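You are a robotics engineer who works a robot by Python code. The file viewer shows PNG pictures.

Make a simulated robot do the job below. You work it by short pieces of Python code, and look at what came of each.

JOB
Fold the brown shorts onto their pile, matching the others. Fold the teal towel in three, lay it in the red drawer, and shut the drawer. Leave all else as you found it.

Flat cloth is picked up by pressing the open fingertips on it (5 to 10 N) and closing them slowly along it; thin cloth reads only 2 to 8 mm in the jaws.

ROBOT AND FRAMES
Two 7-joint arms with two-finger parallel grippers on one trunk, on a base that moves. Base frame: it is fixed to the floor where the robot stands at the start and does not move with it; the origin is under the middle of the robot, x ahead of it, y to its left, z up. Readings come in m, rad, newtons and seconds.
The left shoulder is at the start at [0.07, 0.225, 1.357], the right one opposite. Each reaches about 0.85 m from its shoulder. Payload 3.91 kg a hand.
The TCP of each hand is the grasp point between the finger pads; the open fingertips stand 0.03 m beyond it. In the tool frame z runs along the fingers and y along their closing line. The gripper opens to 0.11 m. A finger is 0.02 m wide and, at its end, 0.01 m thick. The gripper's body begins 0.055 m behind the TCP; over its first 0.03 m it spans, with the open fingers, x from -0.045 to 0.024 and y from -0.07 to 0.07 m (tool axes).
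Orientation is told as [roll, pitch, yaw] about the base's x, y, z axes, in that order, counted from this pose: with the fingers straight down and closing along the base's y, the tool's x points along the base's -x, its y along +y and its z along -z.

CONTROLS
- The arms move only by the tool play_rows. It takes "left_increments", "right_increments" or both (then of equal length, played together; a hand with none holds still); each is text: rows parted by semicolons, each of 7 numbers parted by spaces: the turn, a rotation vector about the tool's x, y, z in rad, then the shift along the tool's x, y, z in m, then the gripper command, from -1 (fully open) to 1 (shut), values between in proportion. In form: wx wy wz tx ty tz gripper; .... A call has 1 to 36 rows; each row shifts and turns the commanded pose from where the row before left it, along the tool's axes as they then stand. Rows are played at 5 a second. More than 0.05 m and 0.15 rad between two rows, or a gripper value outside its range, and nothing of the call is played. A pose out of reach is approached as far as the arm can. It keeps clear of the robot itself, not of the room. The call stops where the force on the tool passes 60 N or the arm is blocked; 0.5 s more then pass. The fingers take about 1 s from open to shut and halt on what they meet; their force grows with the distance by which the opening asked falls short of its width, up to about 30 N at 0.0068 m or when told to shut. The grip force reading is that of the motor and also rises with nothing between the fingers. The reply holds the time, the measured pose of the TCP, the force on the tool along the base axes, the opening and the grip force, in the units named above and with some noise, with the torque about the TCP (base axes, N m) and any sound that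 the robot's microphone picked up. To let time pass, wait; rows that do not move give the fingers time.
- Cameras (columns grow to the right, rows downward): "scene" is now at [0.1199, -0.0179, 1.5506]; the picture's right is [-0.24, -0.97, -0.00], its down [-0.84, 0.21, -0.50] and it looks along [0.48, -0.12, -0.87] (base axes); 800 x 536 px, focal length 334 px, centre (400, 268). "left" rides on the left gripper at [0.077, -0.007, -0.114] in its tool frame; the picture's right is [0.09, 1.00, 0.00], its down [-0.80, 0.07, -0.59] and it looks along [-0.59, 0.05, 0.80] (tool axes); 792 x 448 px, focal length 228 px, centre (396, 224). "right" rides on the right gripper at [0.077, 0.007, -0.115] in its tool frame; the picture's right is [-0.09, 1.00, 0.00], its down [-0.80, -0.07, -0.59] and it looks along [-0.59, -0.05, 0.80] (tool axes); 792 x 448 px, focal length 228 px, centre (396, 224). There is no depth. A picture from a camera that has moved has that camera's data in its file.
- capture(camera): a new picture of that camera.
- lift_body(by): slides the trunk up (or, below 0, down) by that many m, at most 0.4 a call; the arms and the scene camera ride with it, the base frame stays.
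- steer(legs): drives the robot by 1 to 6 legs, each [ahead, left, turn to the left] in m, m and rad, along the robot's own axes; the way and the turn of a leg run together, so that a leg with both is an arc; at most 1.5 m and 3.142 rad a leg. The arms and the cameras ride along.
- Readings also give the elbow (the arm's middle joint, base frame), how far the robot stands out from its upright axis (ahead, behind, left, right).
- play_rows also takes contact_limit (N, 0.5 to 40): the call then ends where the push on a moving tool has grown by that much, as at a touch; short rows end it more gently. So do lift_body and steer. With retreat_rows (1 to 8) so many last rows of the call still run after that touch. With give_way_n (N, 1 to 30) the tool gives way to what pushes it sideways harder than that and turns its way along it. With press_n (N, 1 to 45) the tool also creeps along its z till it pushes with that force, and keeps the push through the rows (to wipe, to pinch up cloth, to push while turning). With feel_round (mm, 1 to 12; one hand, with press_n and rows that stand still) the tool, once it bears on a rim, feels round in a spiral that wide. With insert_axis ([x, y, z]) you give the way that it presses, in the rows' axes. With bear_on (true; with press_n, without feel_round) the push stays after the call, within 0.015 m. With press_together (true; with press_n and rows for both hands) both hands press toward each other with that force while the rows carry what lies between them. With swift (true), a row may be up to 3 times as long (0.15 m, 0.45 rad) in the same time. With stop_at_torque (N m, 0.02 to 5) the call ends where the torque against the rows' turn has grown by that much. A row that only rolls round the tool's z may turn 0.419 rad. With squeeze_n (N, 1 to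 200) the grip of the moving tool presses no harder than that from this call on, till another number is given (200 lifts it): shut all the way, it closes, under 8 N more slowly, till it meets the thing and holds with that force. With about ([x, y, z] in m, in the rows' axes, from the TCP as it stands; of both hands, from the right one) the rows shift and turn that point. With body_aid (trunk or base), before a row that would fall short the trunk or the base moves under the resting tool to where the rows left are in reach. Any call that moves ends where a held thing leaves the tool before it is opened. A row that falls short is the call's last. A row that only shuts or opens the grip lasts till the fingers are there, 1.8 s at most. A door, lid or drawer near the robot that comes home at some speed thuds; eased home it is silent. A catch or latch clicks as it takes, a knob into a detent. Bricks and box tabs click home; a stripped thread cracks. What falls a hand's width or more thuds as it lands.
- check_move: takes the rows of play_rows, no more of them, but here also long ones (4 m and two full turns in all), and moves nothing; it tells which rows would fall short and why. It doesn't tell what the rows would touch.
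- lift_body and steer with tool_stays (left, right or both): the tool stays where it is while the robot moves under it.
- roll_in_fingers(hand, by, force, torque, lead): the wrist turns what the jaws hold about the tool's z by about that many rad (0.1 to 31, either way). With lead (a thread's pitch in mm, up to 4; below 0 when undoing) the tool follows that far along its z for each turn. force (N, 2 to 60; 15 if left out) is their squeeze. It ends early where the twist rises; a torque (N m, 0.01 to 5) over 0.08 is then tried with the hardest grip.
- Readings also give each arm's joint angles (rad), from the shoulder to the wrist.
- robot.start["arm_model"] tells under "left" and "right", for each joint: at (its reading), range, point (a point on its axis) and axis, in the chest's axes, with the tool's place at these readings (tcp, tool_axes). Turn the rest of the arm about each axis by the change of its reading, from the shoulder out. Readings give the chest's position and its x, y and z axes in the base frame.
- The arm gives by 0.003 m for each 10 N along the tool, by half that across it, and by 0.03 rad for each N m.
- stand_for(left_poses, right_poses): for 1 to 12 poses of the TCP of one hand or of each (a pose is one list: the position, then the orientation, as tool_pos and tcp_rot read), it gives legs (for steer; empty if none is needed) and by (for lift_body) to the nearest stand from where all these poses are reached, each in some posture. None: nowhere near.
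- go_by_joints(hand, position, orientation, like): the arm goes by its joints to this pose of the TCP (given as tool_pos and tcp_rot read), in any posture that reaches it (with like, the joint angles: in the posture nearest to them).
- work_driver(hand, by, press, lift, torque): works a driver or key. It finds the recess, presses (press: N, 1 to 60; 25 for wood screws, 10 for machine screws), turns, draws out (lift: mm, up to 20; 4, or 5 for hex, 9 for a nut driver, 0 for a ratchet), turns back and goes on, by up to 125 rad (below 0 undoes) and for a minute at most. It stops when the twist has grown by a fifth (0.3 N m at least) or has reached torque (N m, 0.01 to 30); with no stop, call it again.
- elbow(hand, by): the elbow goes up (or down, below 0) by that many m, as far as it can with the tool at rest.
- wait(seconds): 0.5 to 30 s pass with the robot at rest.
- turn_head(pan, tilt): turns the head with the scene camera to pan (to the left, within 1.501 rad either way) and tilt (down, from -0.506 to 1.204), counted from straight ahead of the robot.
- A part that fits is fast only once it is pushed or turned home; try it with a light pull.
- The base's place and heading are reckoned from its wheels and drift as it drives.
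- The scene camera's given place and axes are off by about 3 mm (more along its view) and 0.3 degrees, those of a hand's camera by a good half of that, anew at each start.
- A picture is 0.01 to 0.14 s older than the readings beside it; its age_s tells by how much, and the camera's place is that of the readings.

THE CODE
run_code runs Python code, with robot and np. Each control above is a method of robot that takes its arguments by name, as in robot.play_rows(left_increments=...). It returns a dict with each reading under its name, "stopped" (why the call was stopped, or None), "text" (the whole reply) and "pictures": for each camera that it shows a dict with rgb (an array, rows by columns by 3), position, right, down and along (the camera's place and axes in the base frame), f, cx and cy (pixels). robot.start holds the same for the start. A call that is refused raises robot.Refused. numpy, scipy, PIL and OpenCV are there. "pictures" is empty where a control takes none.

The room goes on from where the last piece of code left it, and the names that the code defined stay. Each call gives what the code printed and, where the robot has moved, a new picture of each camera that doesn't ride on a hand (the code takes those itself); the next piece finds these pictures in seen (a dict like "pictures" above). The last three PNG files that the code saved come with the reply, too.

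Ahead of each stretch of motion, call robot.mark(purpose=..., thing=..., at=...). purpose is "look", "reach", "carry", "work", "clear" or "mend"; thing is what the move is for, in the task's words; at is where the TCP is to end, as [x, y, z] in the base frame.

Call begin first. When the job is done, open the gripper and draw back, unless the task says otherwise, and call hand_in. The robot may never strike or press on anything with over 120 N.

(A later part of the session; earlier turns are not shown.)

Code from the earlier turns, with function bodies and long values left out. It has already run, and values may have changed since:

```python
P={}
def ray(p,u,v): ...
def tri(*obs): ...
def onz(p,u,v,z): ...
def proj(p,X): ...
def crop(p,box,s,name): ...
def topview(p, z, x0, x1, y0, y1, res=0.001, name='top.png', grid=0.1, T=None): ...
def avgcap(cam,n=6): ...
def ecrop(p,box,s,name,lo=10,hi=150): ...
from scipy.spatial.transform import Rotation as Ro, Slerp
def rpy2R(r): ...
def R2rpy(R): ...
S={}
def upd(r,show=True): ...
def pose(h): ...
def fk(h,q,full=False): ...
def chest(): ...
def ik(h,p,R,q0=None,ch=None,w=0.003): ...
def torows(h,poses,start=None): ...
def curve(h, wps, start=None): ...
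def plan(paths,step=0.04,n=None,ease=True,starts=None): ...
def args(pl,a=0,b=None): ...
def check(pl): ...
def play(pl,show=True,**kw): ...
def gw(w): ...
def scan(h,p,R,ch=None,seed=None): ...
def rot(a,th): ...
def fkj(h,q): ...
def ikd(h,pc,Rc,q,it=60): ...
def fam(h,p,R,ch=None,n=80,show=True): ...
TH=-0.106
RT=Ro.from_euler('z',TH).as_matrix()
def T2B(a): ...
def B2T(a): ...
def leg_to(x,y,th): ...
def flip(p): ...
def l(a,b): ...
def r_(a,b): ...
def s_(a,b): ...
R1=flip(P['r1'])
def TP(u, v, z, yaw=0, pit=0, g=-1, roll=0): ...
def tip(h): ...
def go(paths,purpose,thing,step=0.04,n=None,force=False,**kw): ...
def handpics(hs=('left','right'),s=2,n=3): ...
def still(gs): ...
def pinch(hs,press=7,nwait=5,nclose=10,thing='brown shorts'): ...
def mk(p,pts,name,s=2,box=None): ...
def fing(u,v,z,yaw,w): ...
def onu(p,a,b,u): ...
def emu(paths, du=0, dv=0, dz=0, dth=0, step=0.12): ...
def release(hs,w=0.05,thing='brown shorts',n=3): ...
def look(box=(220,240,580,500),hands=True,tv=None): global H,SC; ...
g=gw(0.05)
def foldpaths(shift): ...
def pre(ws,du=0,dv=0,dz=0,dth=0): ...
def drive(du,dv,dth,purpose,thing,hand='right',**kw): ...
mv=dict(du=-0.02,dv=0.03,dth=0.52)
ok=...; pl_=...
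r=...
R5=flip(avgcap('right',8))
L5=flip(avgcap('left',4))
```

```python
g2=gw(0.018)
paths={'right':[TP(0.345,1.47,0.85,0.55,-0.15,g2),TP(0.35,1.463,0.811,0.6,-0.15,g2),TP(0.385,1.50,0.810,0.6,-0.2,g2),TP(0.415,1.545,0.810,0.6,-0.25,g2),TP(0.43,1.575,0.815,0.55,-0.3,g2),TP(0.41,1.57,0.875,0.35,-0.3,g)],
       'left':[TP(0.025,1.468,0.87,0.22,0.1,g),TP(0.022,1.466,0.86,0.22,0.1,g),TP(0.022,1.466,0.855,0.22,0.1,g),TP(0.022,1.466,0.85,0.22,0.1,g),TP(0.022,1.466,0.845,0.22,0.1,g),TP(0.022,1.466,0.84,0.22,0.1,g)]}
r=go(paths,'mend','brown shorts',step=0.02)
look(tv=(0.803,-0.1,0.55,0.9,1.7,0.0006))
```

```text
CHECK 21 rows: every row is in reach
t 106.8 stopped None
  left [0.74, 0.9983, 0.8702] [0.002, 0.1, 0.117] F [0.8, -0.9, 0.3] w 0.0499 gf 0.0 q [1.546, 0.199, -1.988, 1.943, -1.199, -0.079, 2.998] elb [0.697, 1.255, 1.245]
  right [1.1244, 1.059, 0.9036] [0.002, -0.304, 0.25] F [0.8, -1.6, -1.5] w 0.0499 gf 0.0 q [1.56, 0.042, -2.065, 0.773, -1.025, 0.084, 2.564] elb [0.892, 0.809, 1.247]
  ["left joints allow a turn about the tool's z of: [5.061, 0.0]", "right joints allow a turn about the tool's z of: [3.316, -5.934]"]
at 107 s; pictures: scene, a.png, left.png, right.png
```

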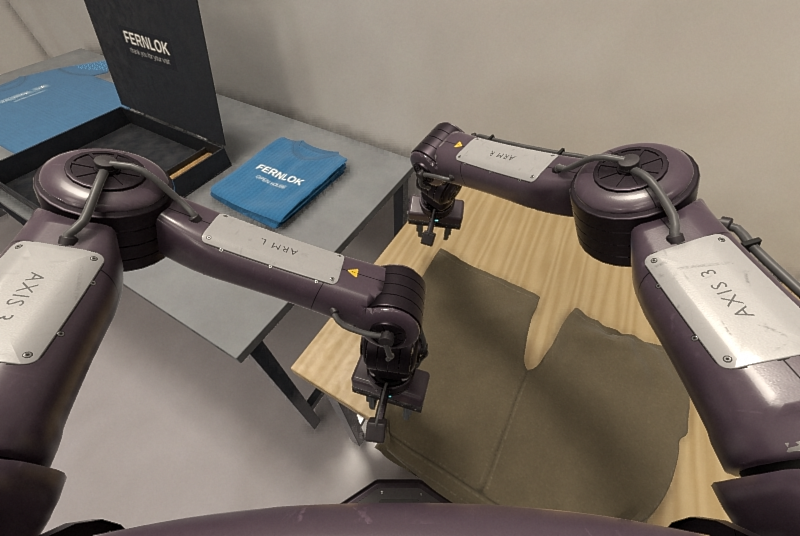

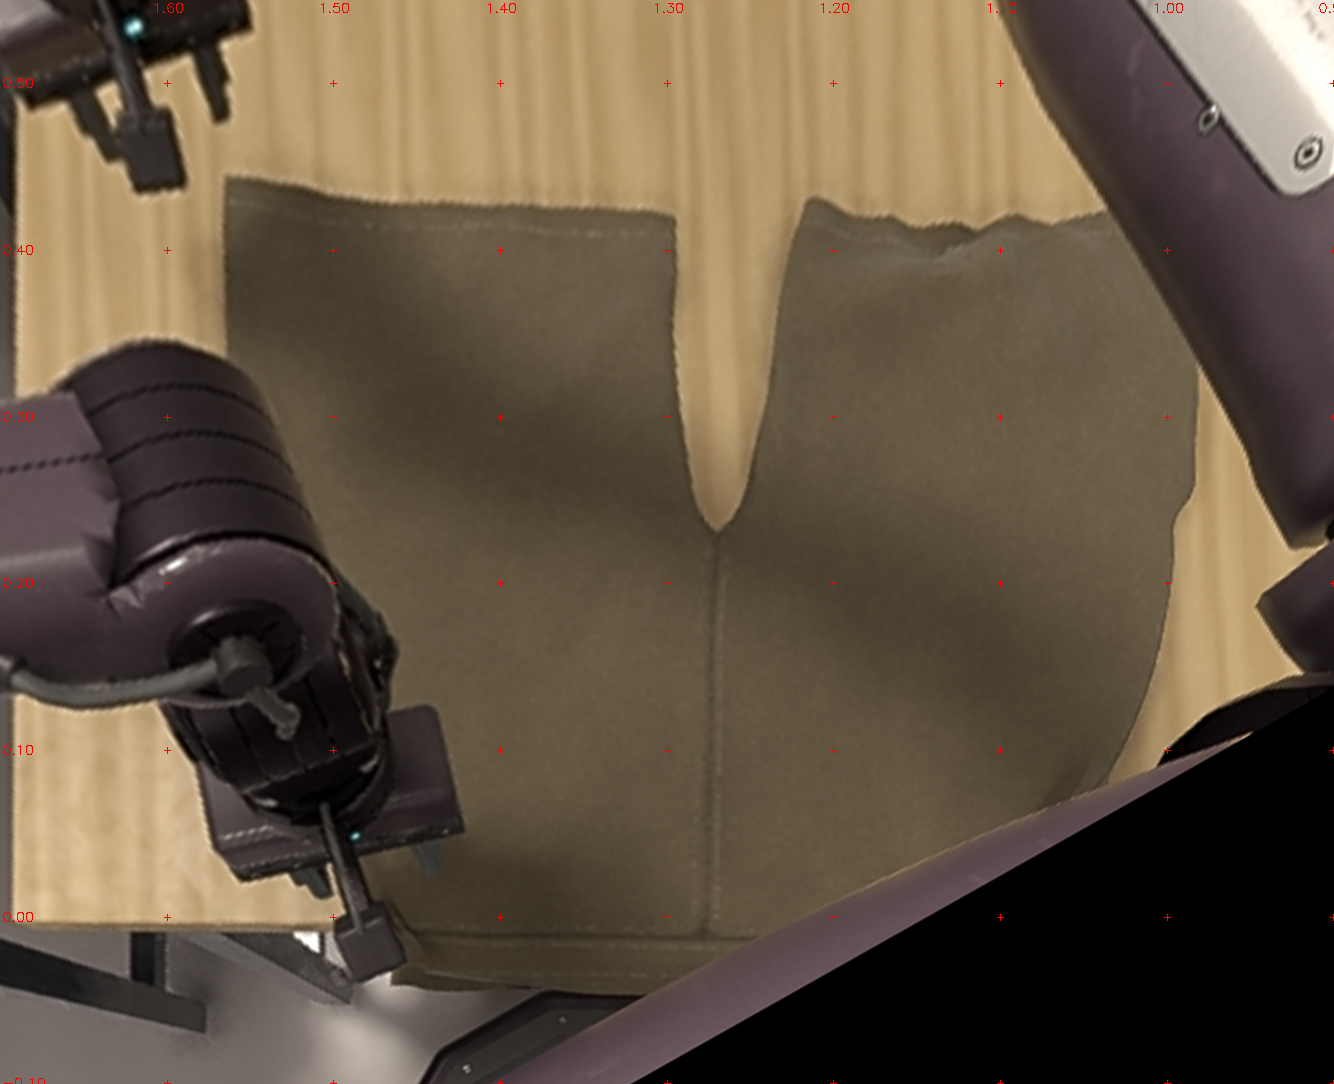

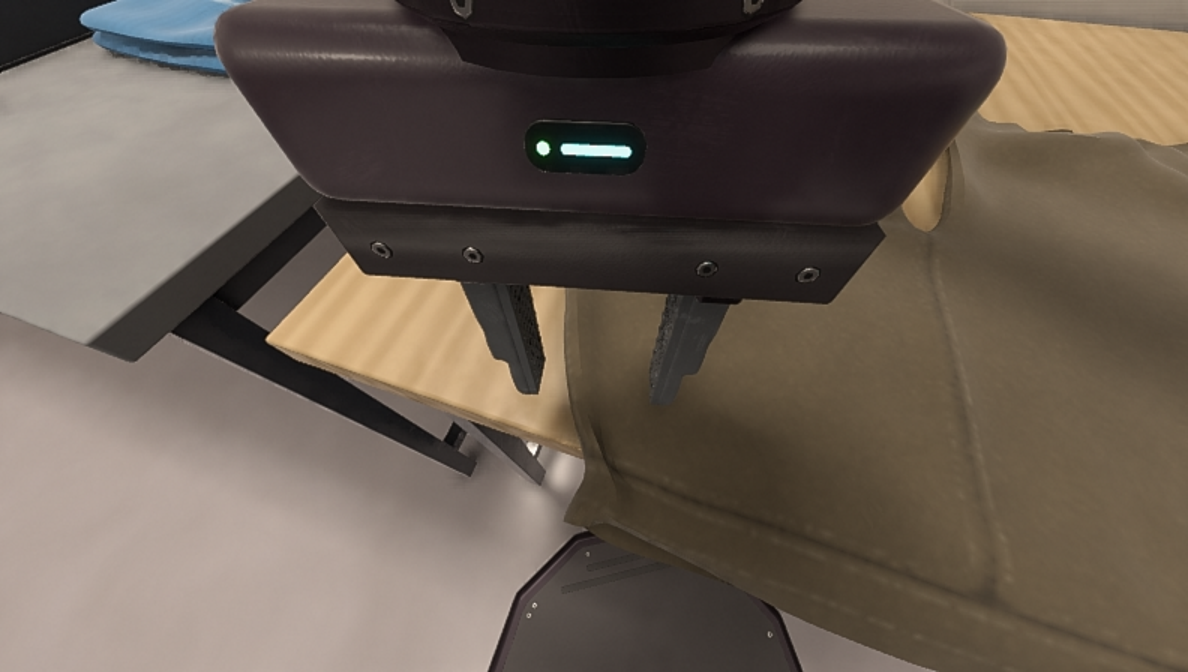

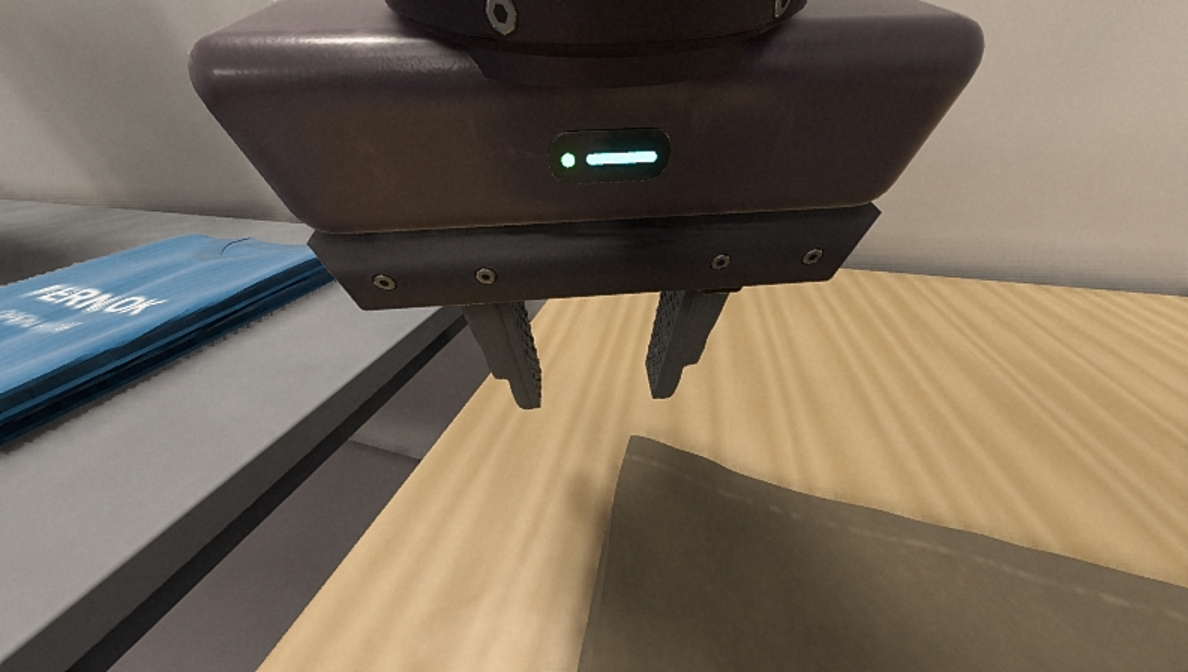

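```python
sh=0.32
near=[TP(0.02,1.466,0.805,0.2,0.08),TP(0.02,1.462,0.865,0.05,0.08),TP(0.02,1.10+sh,0.825,-0.25,0.08),TP(0.02,1.05+sh,0.82,-0.3,0.08)]
far=[TP(0.40,1.549,0.805,0.15,-0.22),TP(0.40,1.47,0.93,0.1,-0.22),TP(0.40,1.01+sh,0.825,0.0,-0.2,roll=0.45),TP(0.40,0.95+sh,0.82,0,-0.2,roll=0.45)]
r=check(plan({'left':near,'right':far}))
if 'every row' in r['text']:
    r=go({'left':[TP(0.02,1.466,0.81,0.2,0.08,g)],'right':[TP(0.399,1.549,0.811,0.15,-0.22,g)]},'reach','brown shorts',step=0.025,show=False)
    if r and not r['stopped']:
        r=pinch(['left','right'],press=6,nwait=5,nclose=8)
    H=handpics(s=1.5)
```

```text
CHECK 15 rows: every row is in reach
CHECK 5 rows: every row is in reach
t 119.7 stopped None
  left [0.7366, 0.9991, 0.8328] [-0.007, 0.077, 0.096] F [0.5, -0.7, 5.7] w 0.0035 gf 27.6 q [1.468, 0.195, -2.047, 1.887, -1.133, -0.171, 2.923] elb [0.695, 1.253, 1.22]
  right [1.1167, 1.0408, 0.8336] [-0.005, -0.216, 0.042] F [-1.2, -1.6, 6.8] w 0.0035 gf 29.6 q [1.344, -0.141, -2.077, 0.326, -1.061, 0.173, 2.566] elb [0.857, 0.853, 1.184]
  ["left joints allow a turn about the tool's z of: [6.283, -0.175]", "right joints allow a turn about the tool's z of: [0.873, -5.934]"]
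left tip [0.0193 1.4659 0.8029]
right tip [0.4015 1.5491 0.8043]
at 120 s; pictures: scene, left.png, right.png
```

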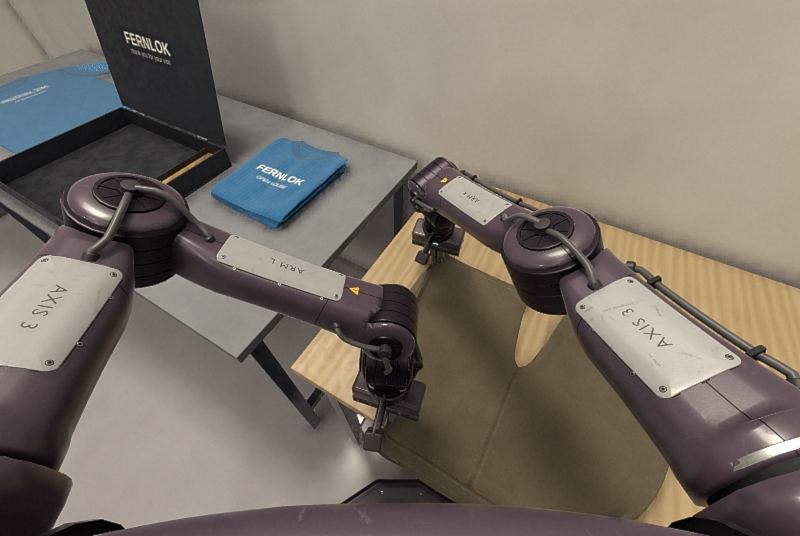

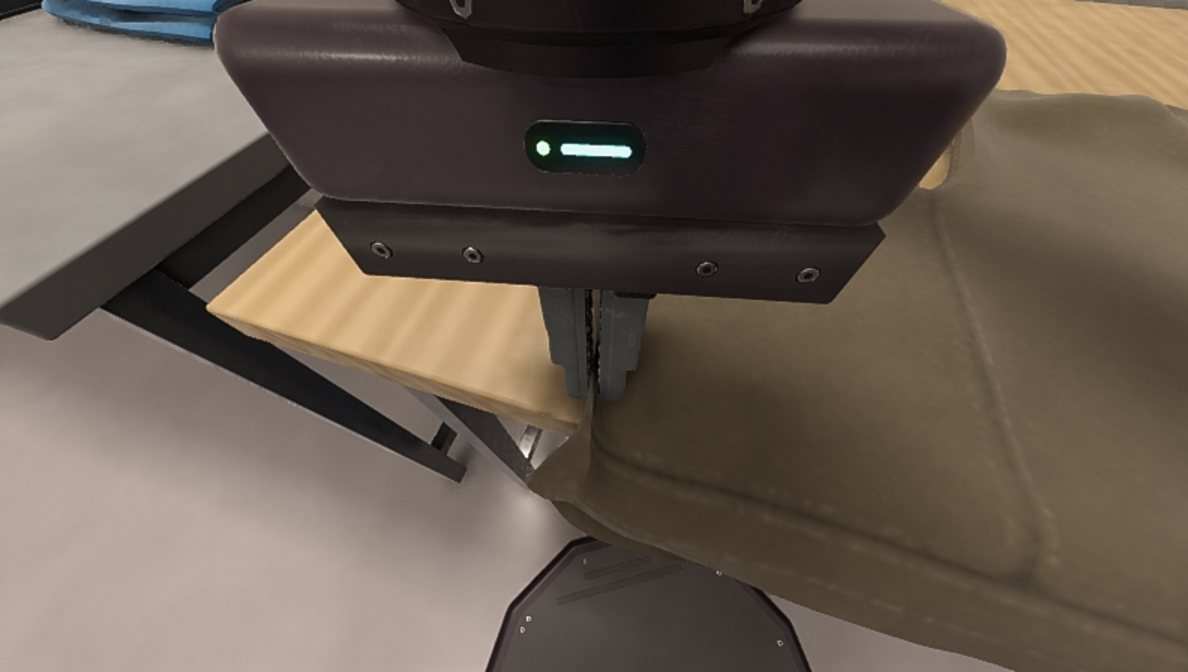

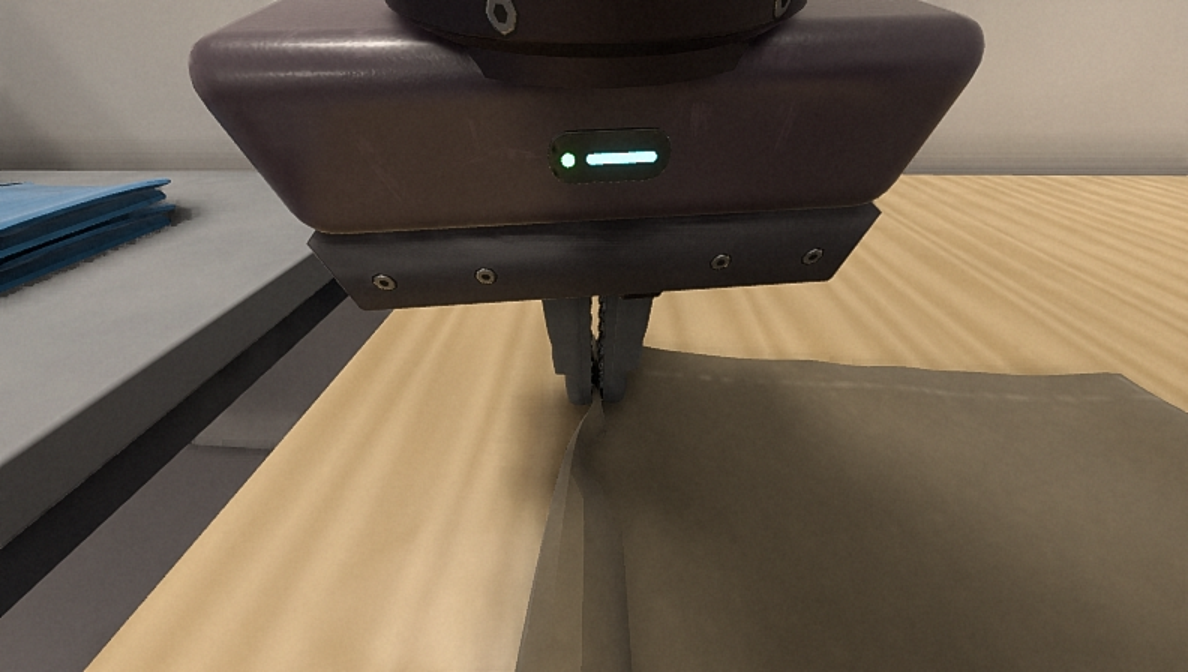

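```python
sh=0.30
n1=[TP(0.02,1.458,0.85,0.1,0.08,1),TP(0.022,1.432,0.895,-0.05,0.08,1)];f1=[TP(0.40,1.51,0.915,0.12,-0.22,1),TP(0.395,1.425,1.015,0.1,-0.25,1)]
n3=[TP(0.02,1.11+sh,0.86,-0.2,0.08,1),TP(0.02,1.10+sh,0.825,-0.25,0.08,1),TP(0.02,1.05+sh,0.82,-0.3,0.08)]
f3=[TP(0.40,1.05+sh,0.92,0.05,-0.2,1,roll=0.3),TP(0.40,1.01+sh,0.825,0.0,-0.2,1,roll=0.5),TP(0.40,0.95+sh,0.82,0,-0.2,roll=0.5)]
r=check(plan({'left':n1+n3,'right':f1+f3},step=0.03))
if 'every row' in r['text']:
    r=go({'left':n1,'right':f1},'work','brown shorts',step=0.035)
    if r and not r['stopped']:
        drive(0,-sh,0,'work','brown shorts')
    print(tip('left'),tip('right'))
    look(tv=(0.803,-0.1,0.55,0.8,1.6,0.0006))
```

```text
CHECK 21 rows: every row is in reach
CHECK 10 rows: every row is in reach
t 123.0 stopped None
  left [0.7363, 0.9633, 0.9224] [0.005, 0.08, -0.157] F [-0.2, -0.5, -0.4] w 0.0035 gf 27.5 q [1.7, 0.079, -1.922, 2.016, -1.234, 0.047, 2.916] elb [0.713, 1.222, 1.29]
  right [1.0956, 0.917, 1.0393] [0.003, -0.251, -0.01] F [-1.8, -1.4, -1.8] w 0.0032 gf 29.8 q [1.887, 0.552, -1.927, 1.443, -1.344, 0.044, 2.866] elb [0.908, 0.656, 1.333]
  ["left joints allow a turn about the tool's z of: [4.712, -0.175]", "right joints allow a turn about the tool's z of: [0.175, -6.109]"]
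t 125.7 stopped None
  left [0.713, 0.6597, 0.9225] [0.007, 0.08, -0.157] F [0.7, -0.3, 0.0] w 0.0035 gf 27.9 q [1.702, 0.079, -1.922, 2.016, -1.234, 0.047, 2.916] elb [0.689, 0.918, 1.29]
  right [1.0724, 0.6138, 1.0394] [0.003, -0.251, -0.009] F [-1.5, -0.2, -1.3] w 0.0032 gf 29.9 q [1.887, 0.553, -1.927, 1.443, -1.344, 0.044, 2.866] elb [0.885, 0.353, 1.333]
base [-0.226  0.999  0.   ] 0.511
[0.03160903 1.12695184 0.89259668] [0.40363907 1.11981383 1.01034019]
at 126 s; pictures: scene, a.png, left.png, right.png
```

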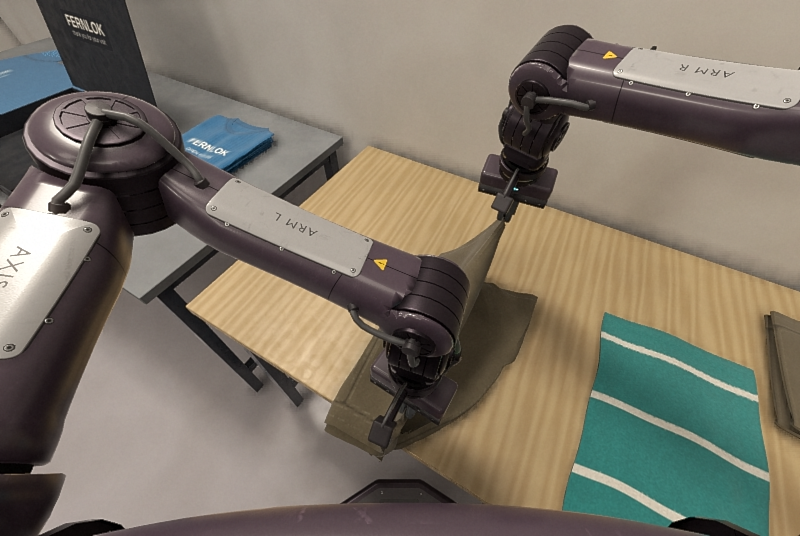

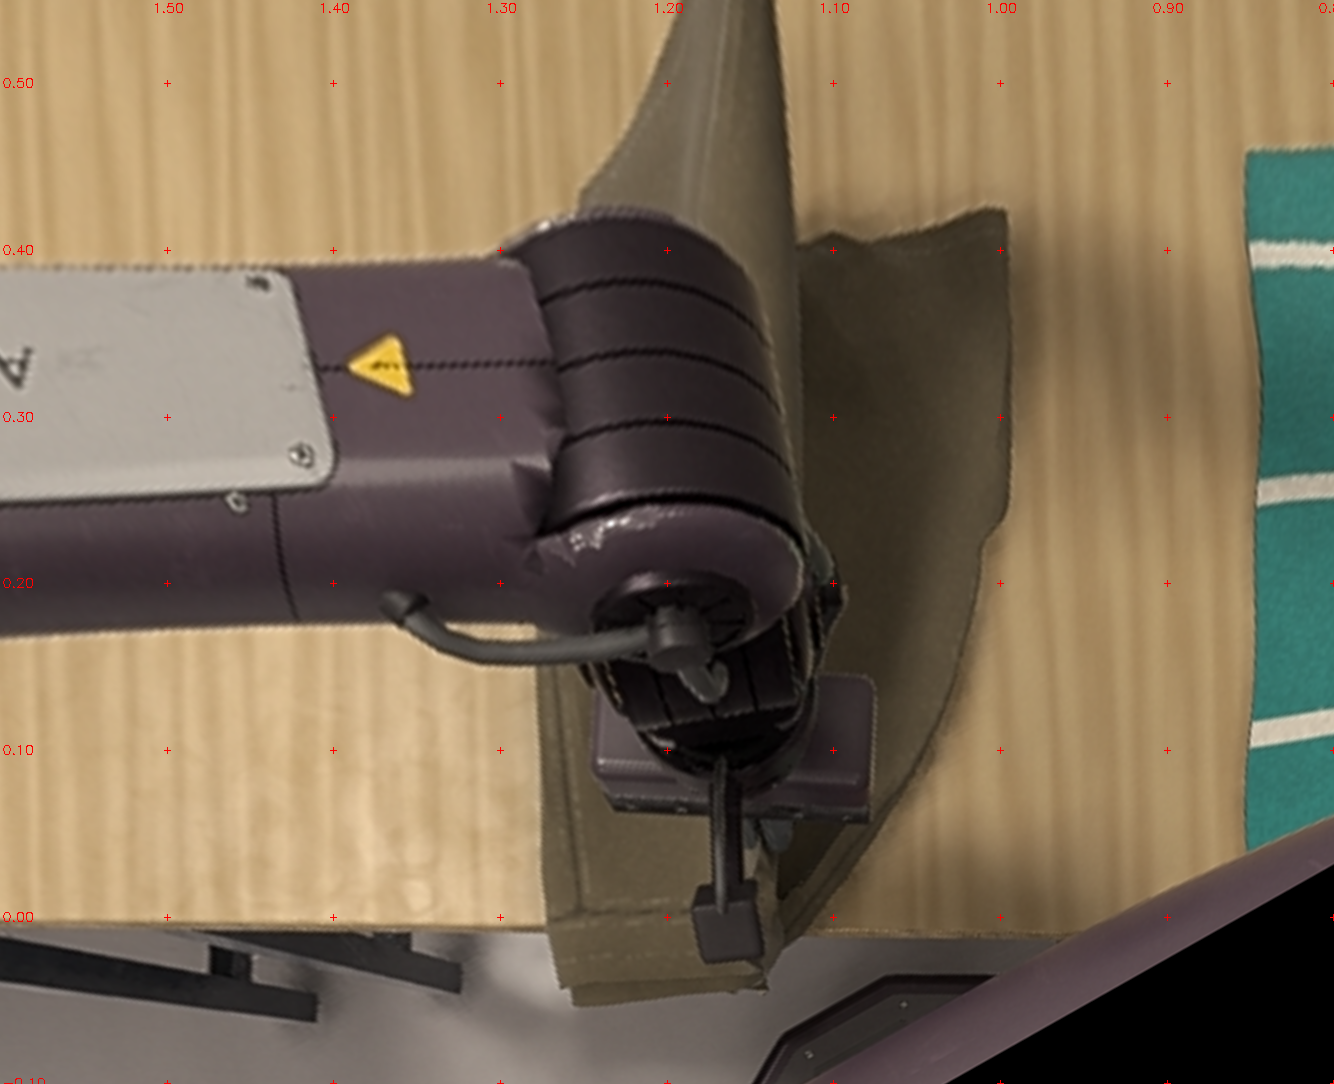

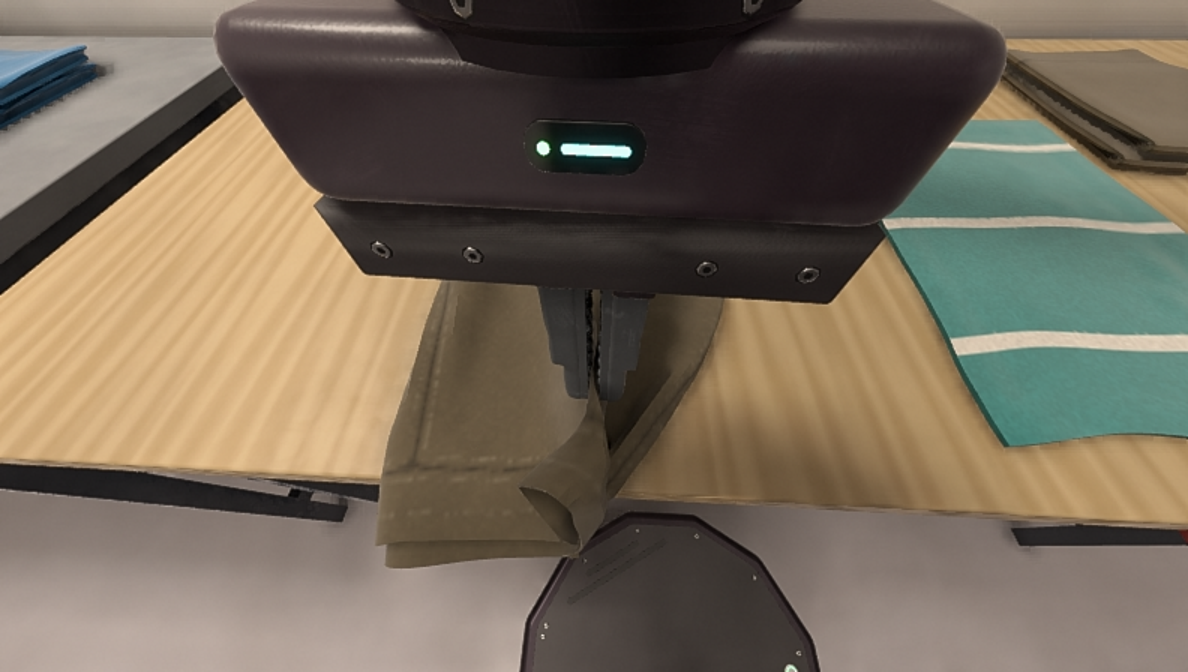

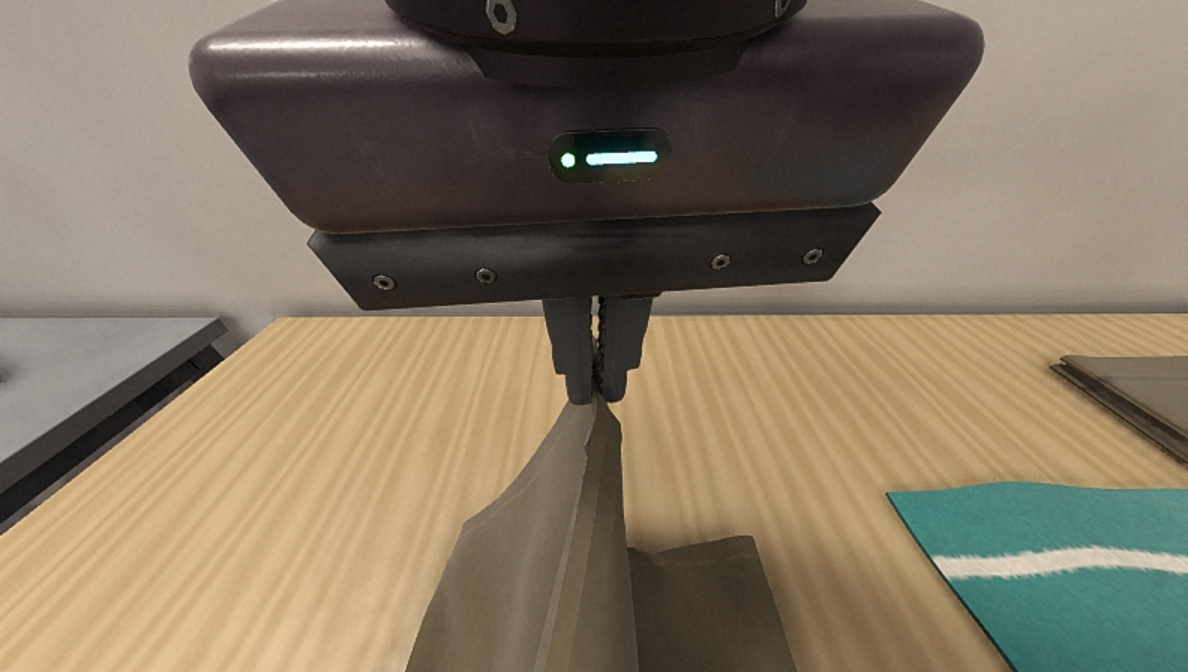

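```python
n3=[TP(0.024,1.115,0.86,-0.2,0.08,1),TP(0.02,1.108,0.822,-0.28,0.08,1)]
f3=[TP(0.40,1.05,0.925,0.05,-0.2,1,roll=0.3),TP(0.397,1.012,0.824,0.0,-0.15,1,roll=0.55)]
r=go({'left':n3,'right':f3},'work','brown shorts',step=0.028)
look(tv=(0.803,-0.1,0.55,0.8,1.6,0.0006))
```

```text
CHECK 11 rows: every row is in reach
t 129.4 stopped None
  left [0.6987, 0.6426, 0.8518] [-0.004, 0.082, -0.387] F [0.8, -1.0, 1.1] w 0.0035 gf 27.5 q [1.569, -0.038, -2.079, 1.902, -1.121, -0.091, 2.681] elb [0.703, 0.888, 1.251]
  right [1.0564, 0.4932, 0.8492] [0.551, -0.148, -0.103] F [0.5, -0.1, 0.3] w 0.0032 gf 29.8 q [1.41, 1.141, -1.991, 1.576, -0.475, 0.147, 2.487] elb [0.827, 0.194, 1.23]
  ["left joints allow a turn about the tool's z of: [2.793, -0.349]", "right joints allow a turn about the tool's z of: [0.524, -5.585]"]
at 130 s; pictures: scene, a.png, left.png, right.png
```

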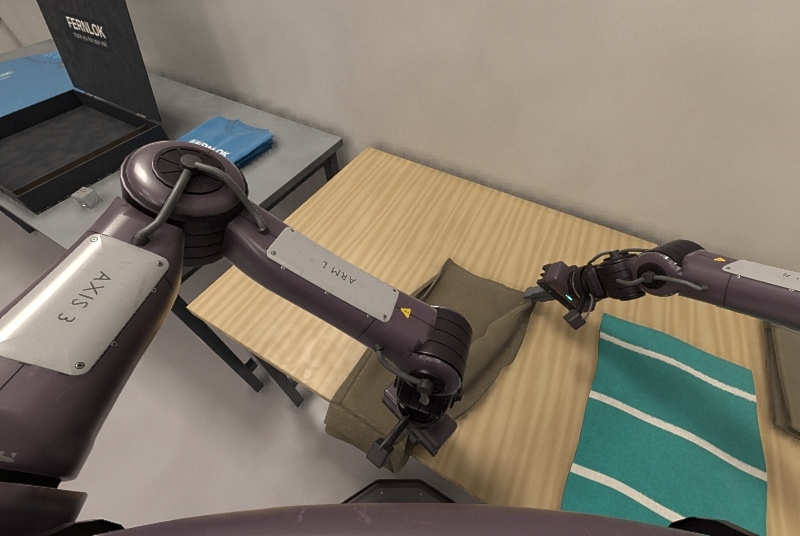

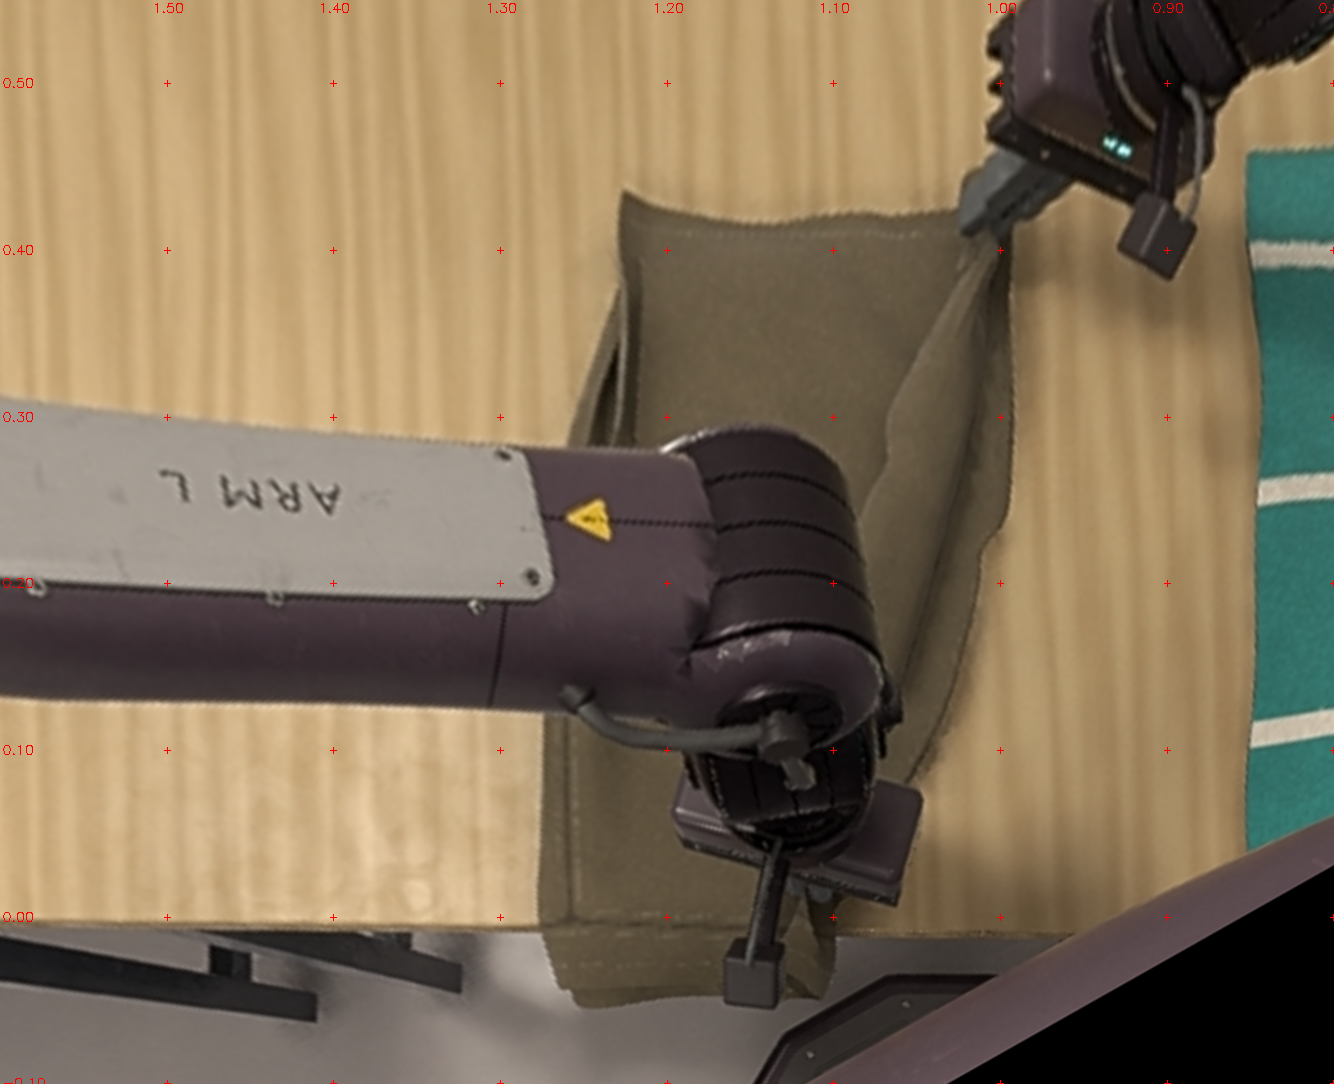

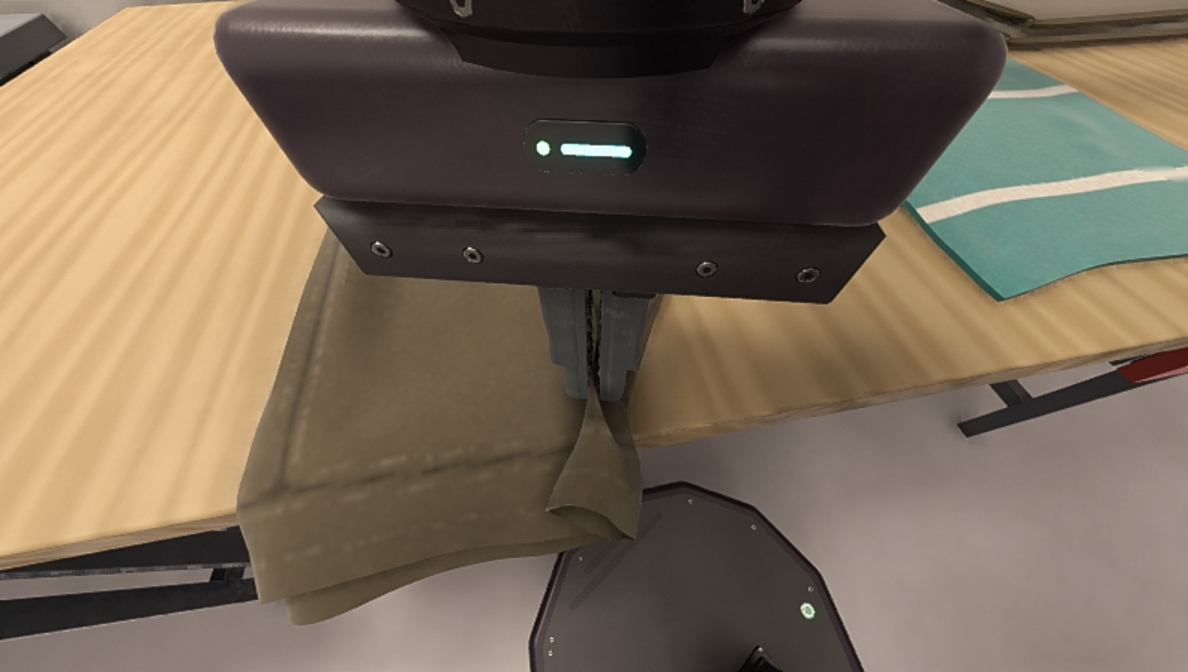

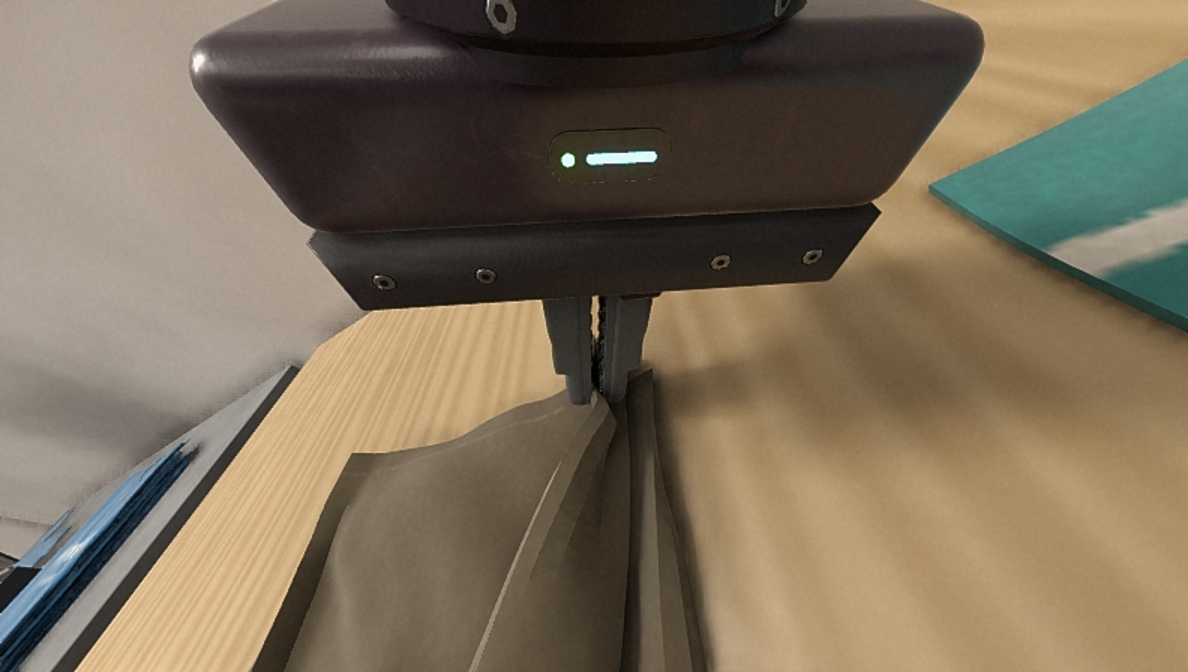

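```python
g3=gw(0.035)
release(['left','right'],w=0.03,n=2)
n4=[TP(0.015,1.10,0.818,-0.28,0.08,g3),TP(0.005,1.055,0.816,-0.3,0.08,g3),TP(0.03,1.05,0.86,-0.3,0.08,g3),TP(0.10,1.10,0.89,-0.2,0.0,g3)]
f4=[TP(0.397,1.005,0.82,0.05,-0.15,g3,roll=0.15),TP(0.395,0.955,0.817,0.05,-0.15,g3,roll=0.1),TP(0.385,0.95,0.86,0.1,-0.15,g3),TP(0.33,1.03,0.89,0.15,-0.1,g3)]
r=go({'left':n4,'right':f4},'work','brown shorts',step=0.022)
look(tv=(0.806,-0.1,0.55,0.8,1.6,0.0006))
```

```text
[('left', 0.0296), ('right', 0.0302)] None
CHECK 18 rows: every row is in reach
t 139.1 stopped None
  left [0.7761, 0.6257, 0.9209] [0.005, 0.0, -0.304] F [-0.7, -1.2, -0.1] w 0.0354 gf 0.1 q [1.672, -0.038, -1.888, 1.789, -1.239, 0.023, 2.676] elb [0.703, 0.886, 1.281]
  right [0.994, 0.5318, 0.9194] [-0.002, -0.108, 0.042] F [1.1, -0.5, -0.6] w 0.0333 gf 0.0 q [1.717, 0.831, -2.005, 1.758, -1.203, -0.072, 2.848] elb [0.875, 0.275, 1.28]
  ["left joints allow a turn about the tool's z of: [3.491, -0.349]", "right joints allow a turn about the tool's z of: [0.175, -5.934]"]
at 139 s; pictures: scene, a.png, left.png, right.png
```

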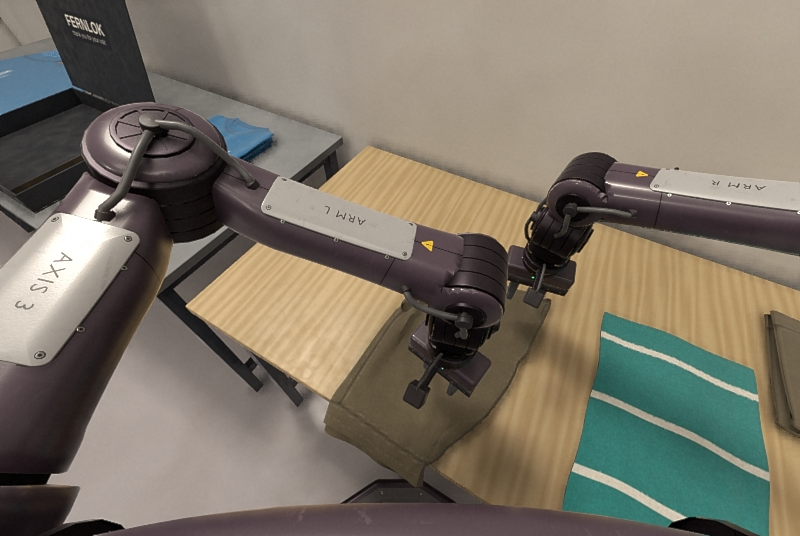

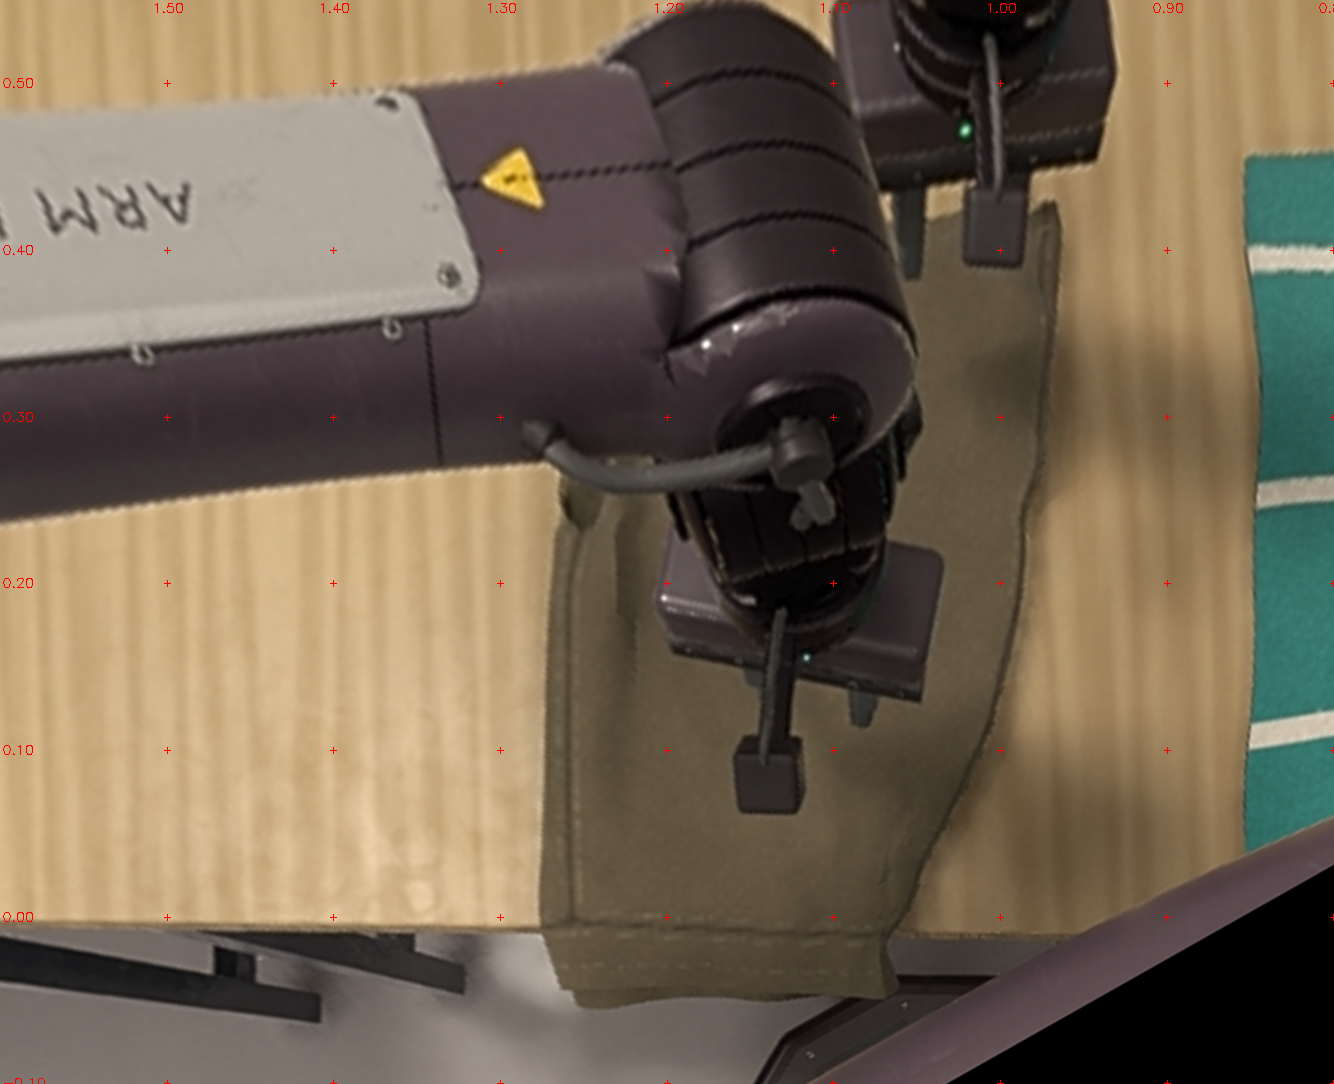

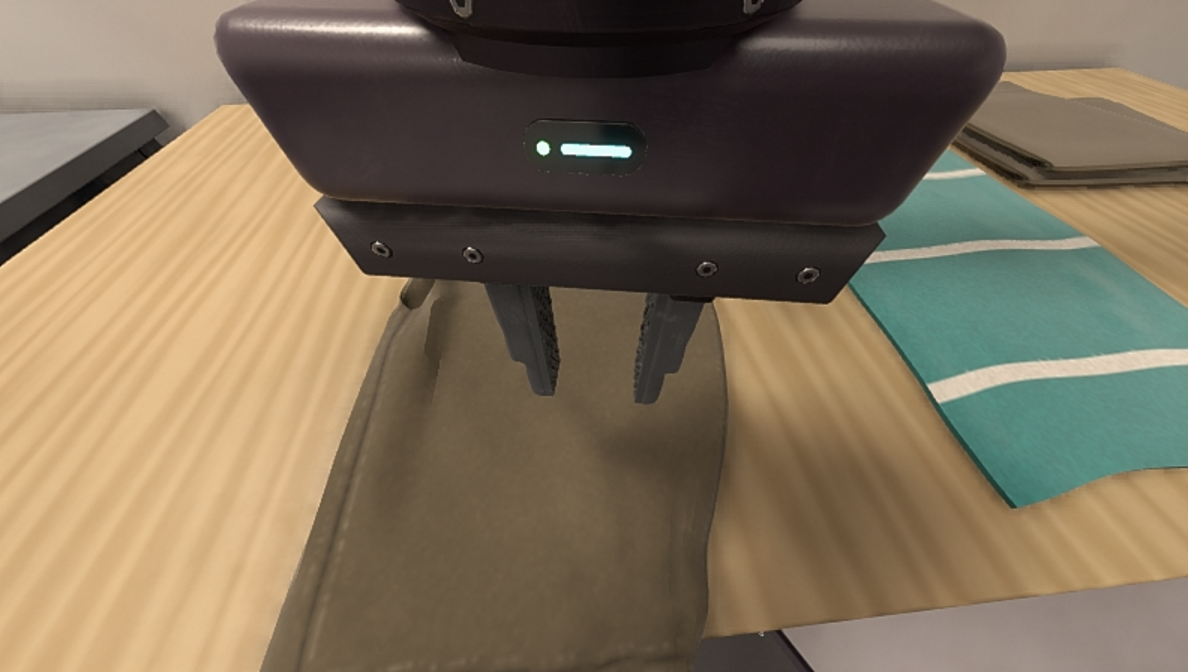

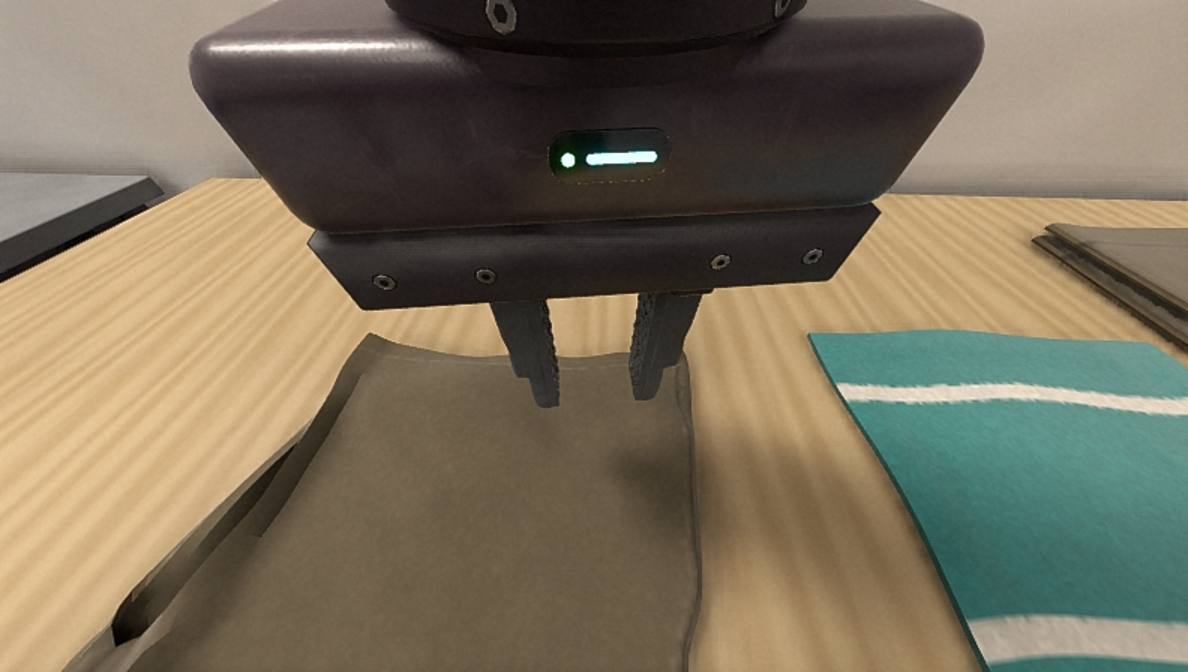

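```python
def r1(a,b): return (R1,300+a/11,185+b/11)
def s0(a,b): return (P['scene'],290+a/10,85+b/10)
for n,o in dict(nearRtop=(r1(1155,412),s0(1075,625)),legR_top=(r1(1240,150),s0(1025,240)),legR_bot=(r1(1295,172),s0(1087,262)),nearLbot=(r1(135,425),s0(175,742)),nearLtop=(r1(180,378),s0(205,695))).items():
    x,e=tri(*o);print(n,B2T(x).round(3),e)
topview(P['scene'],0.825,0.3,0.72,0.12,0.6,0.0005,'b.png',grid=0.05,T=T2B)
topview(P['s7'],0.825,0.3,0.72,0.12,0.6,0.0005,'c.png',grid=0.05,T=T2B)
topview(P['s6'],0.825,0.3,0.72,0.12,0.6,0.0005,'a.png',grid=0.05,T=T2B);
```

```text
nearRtop [0.386 0.276 0.809] [0.0002, 0.0002]
legR_top [0.592 0.266 0.804] [0.0002, 0.0002]
legR_bot [0.579 0.246 0.802] [0.0005, 0.0005]
nearLbot [0.38  0.567 0.801] [0.0012, 0.0012]
nearLtop [0.388 0.555 0.812] [0.0009, 0.0009]
at 139 s; pictures: b.png, c.png, a.png
```

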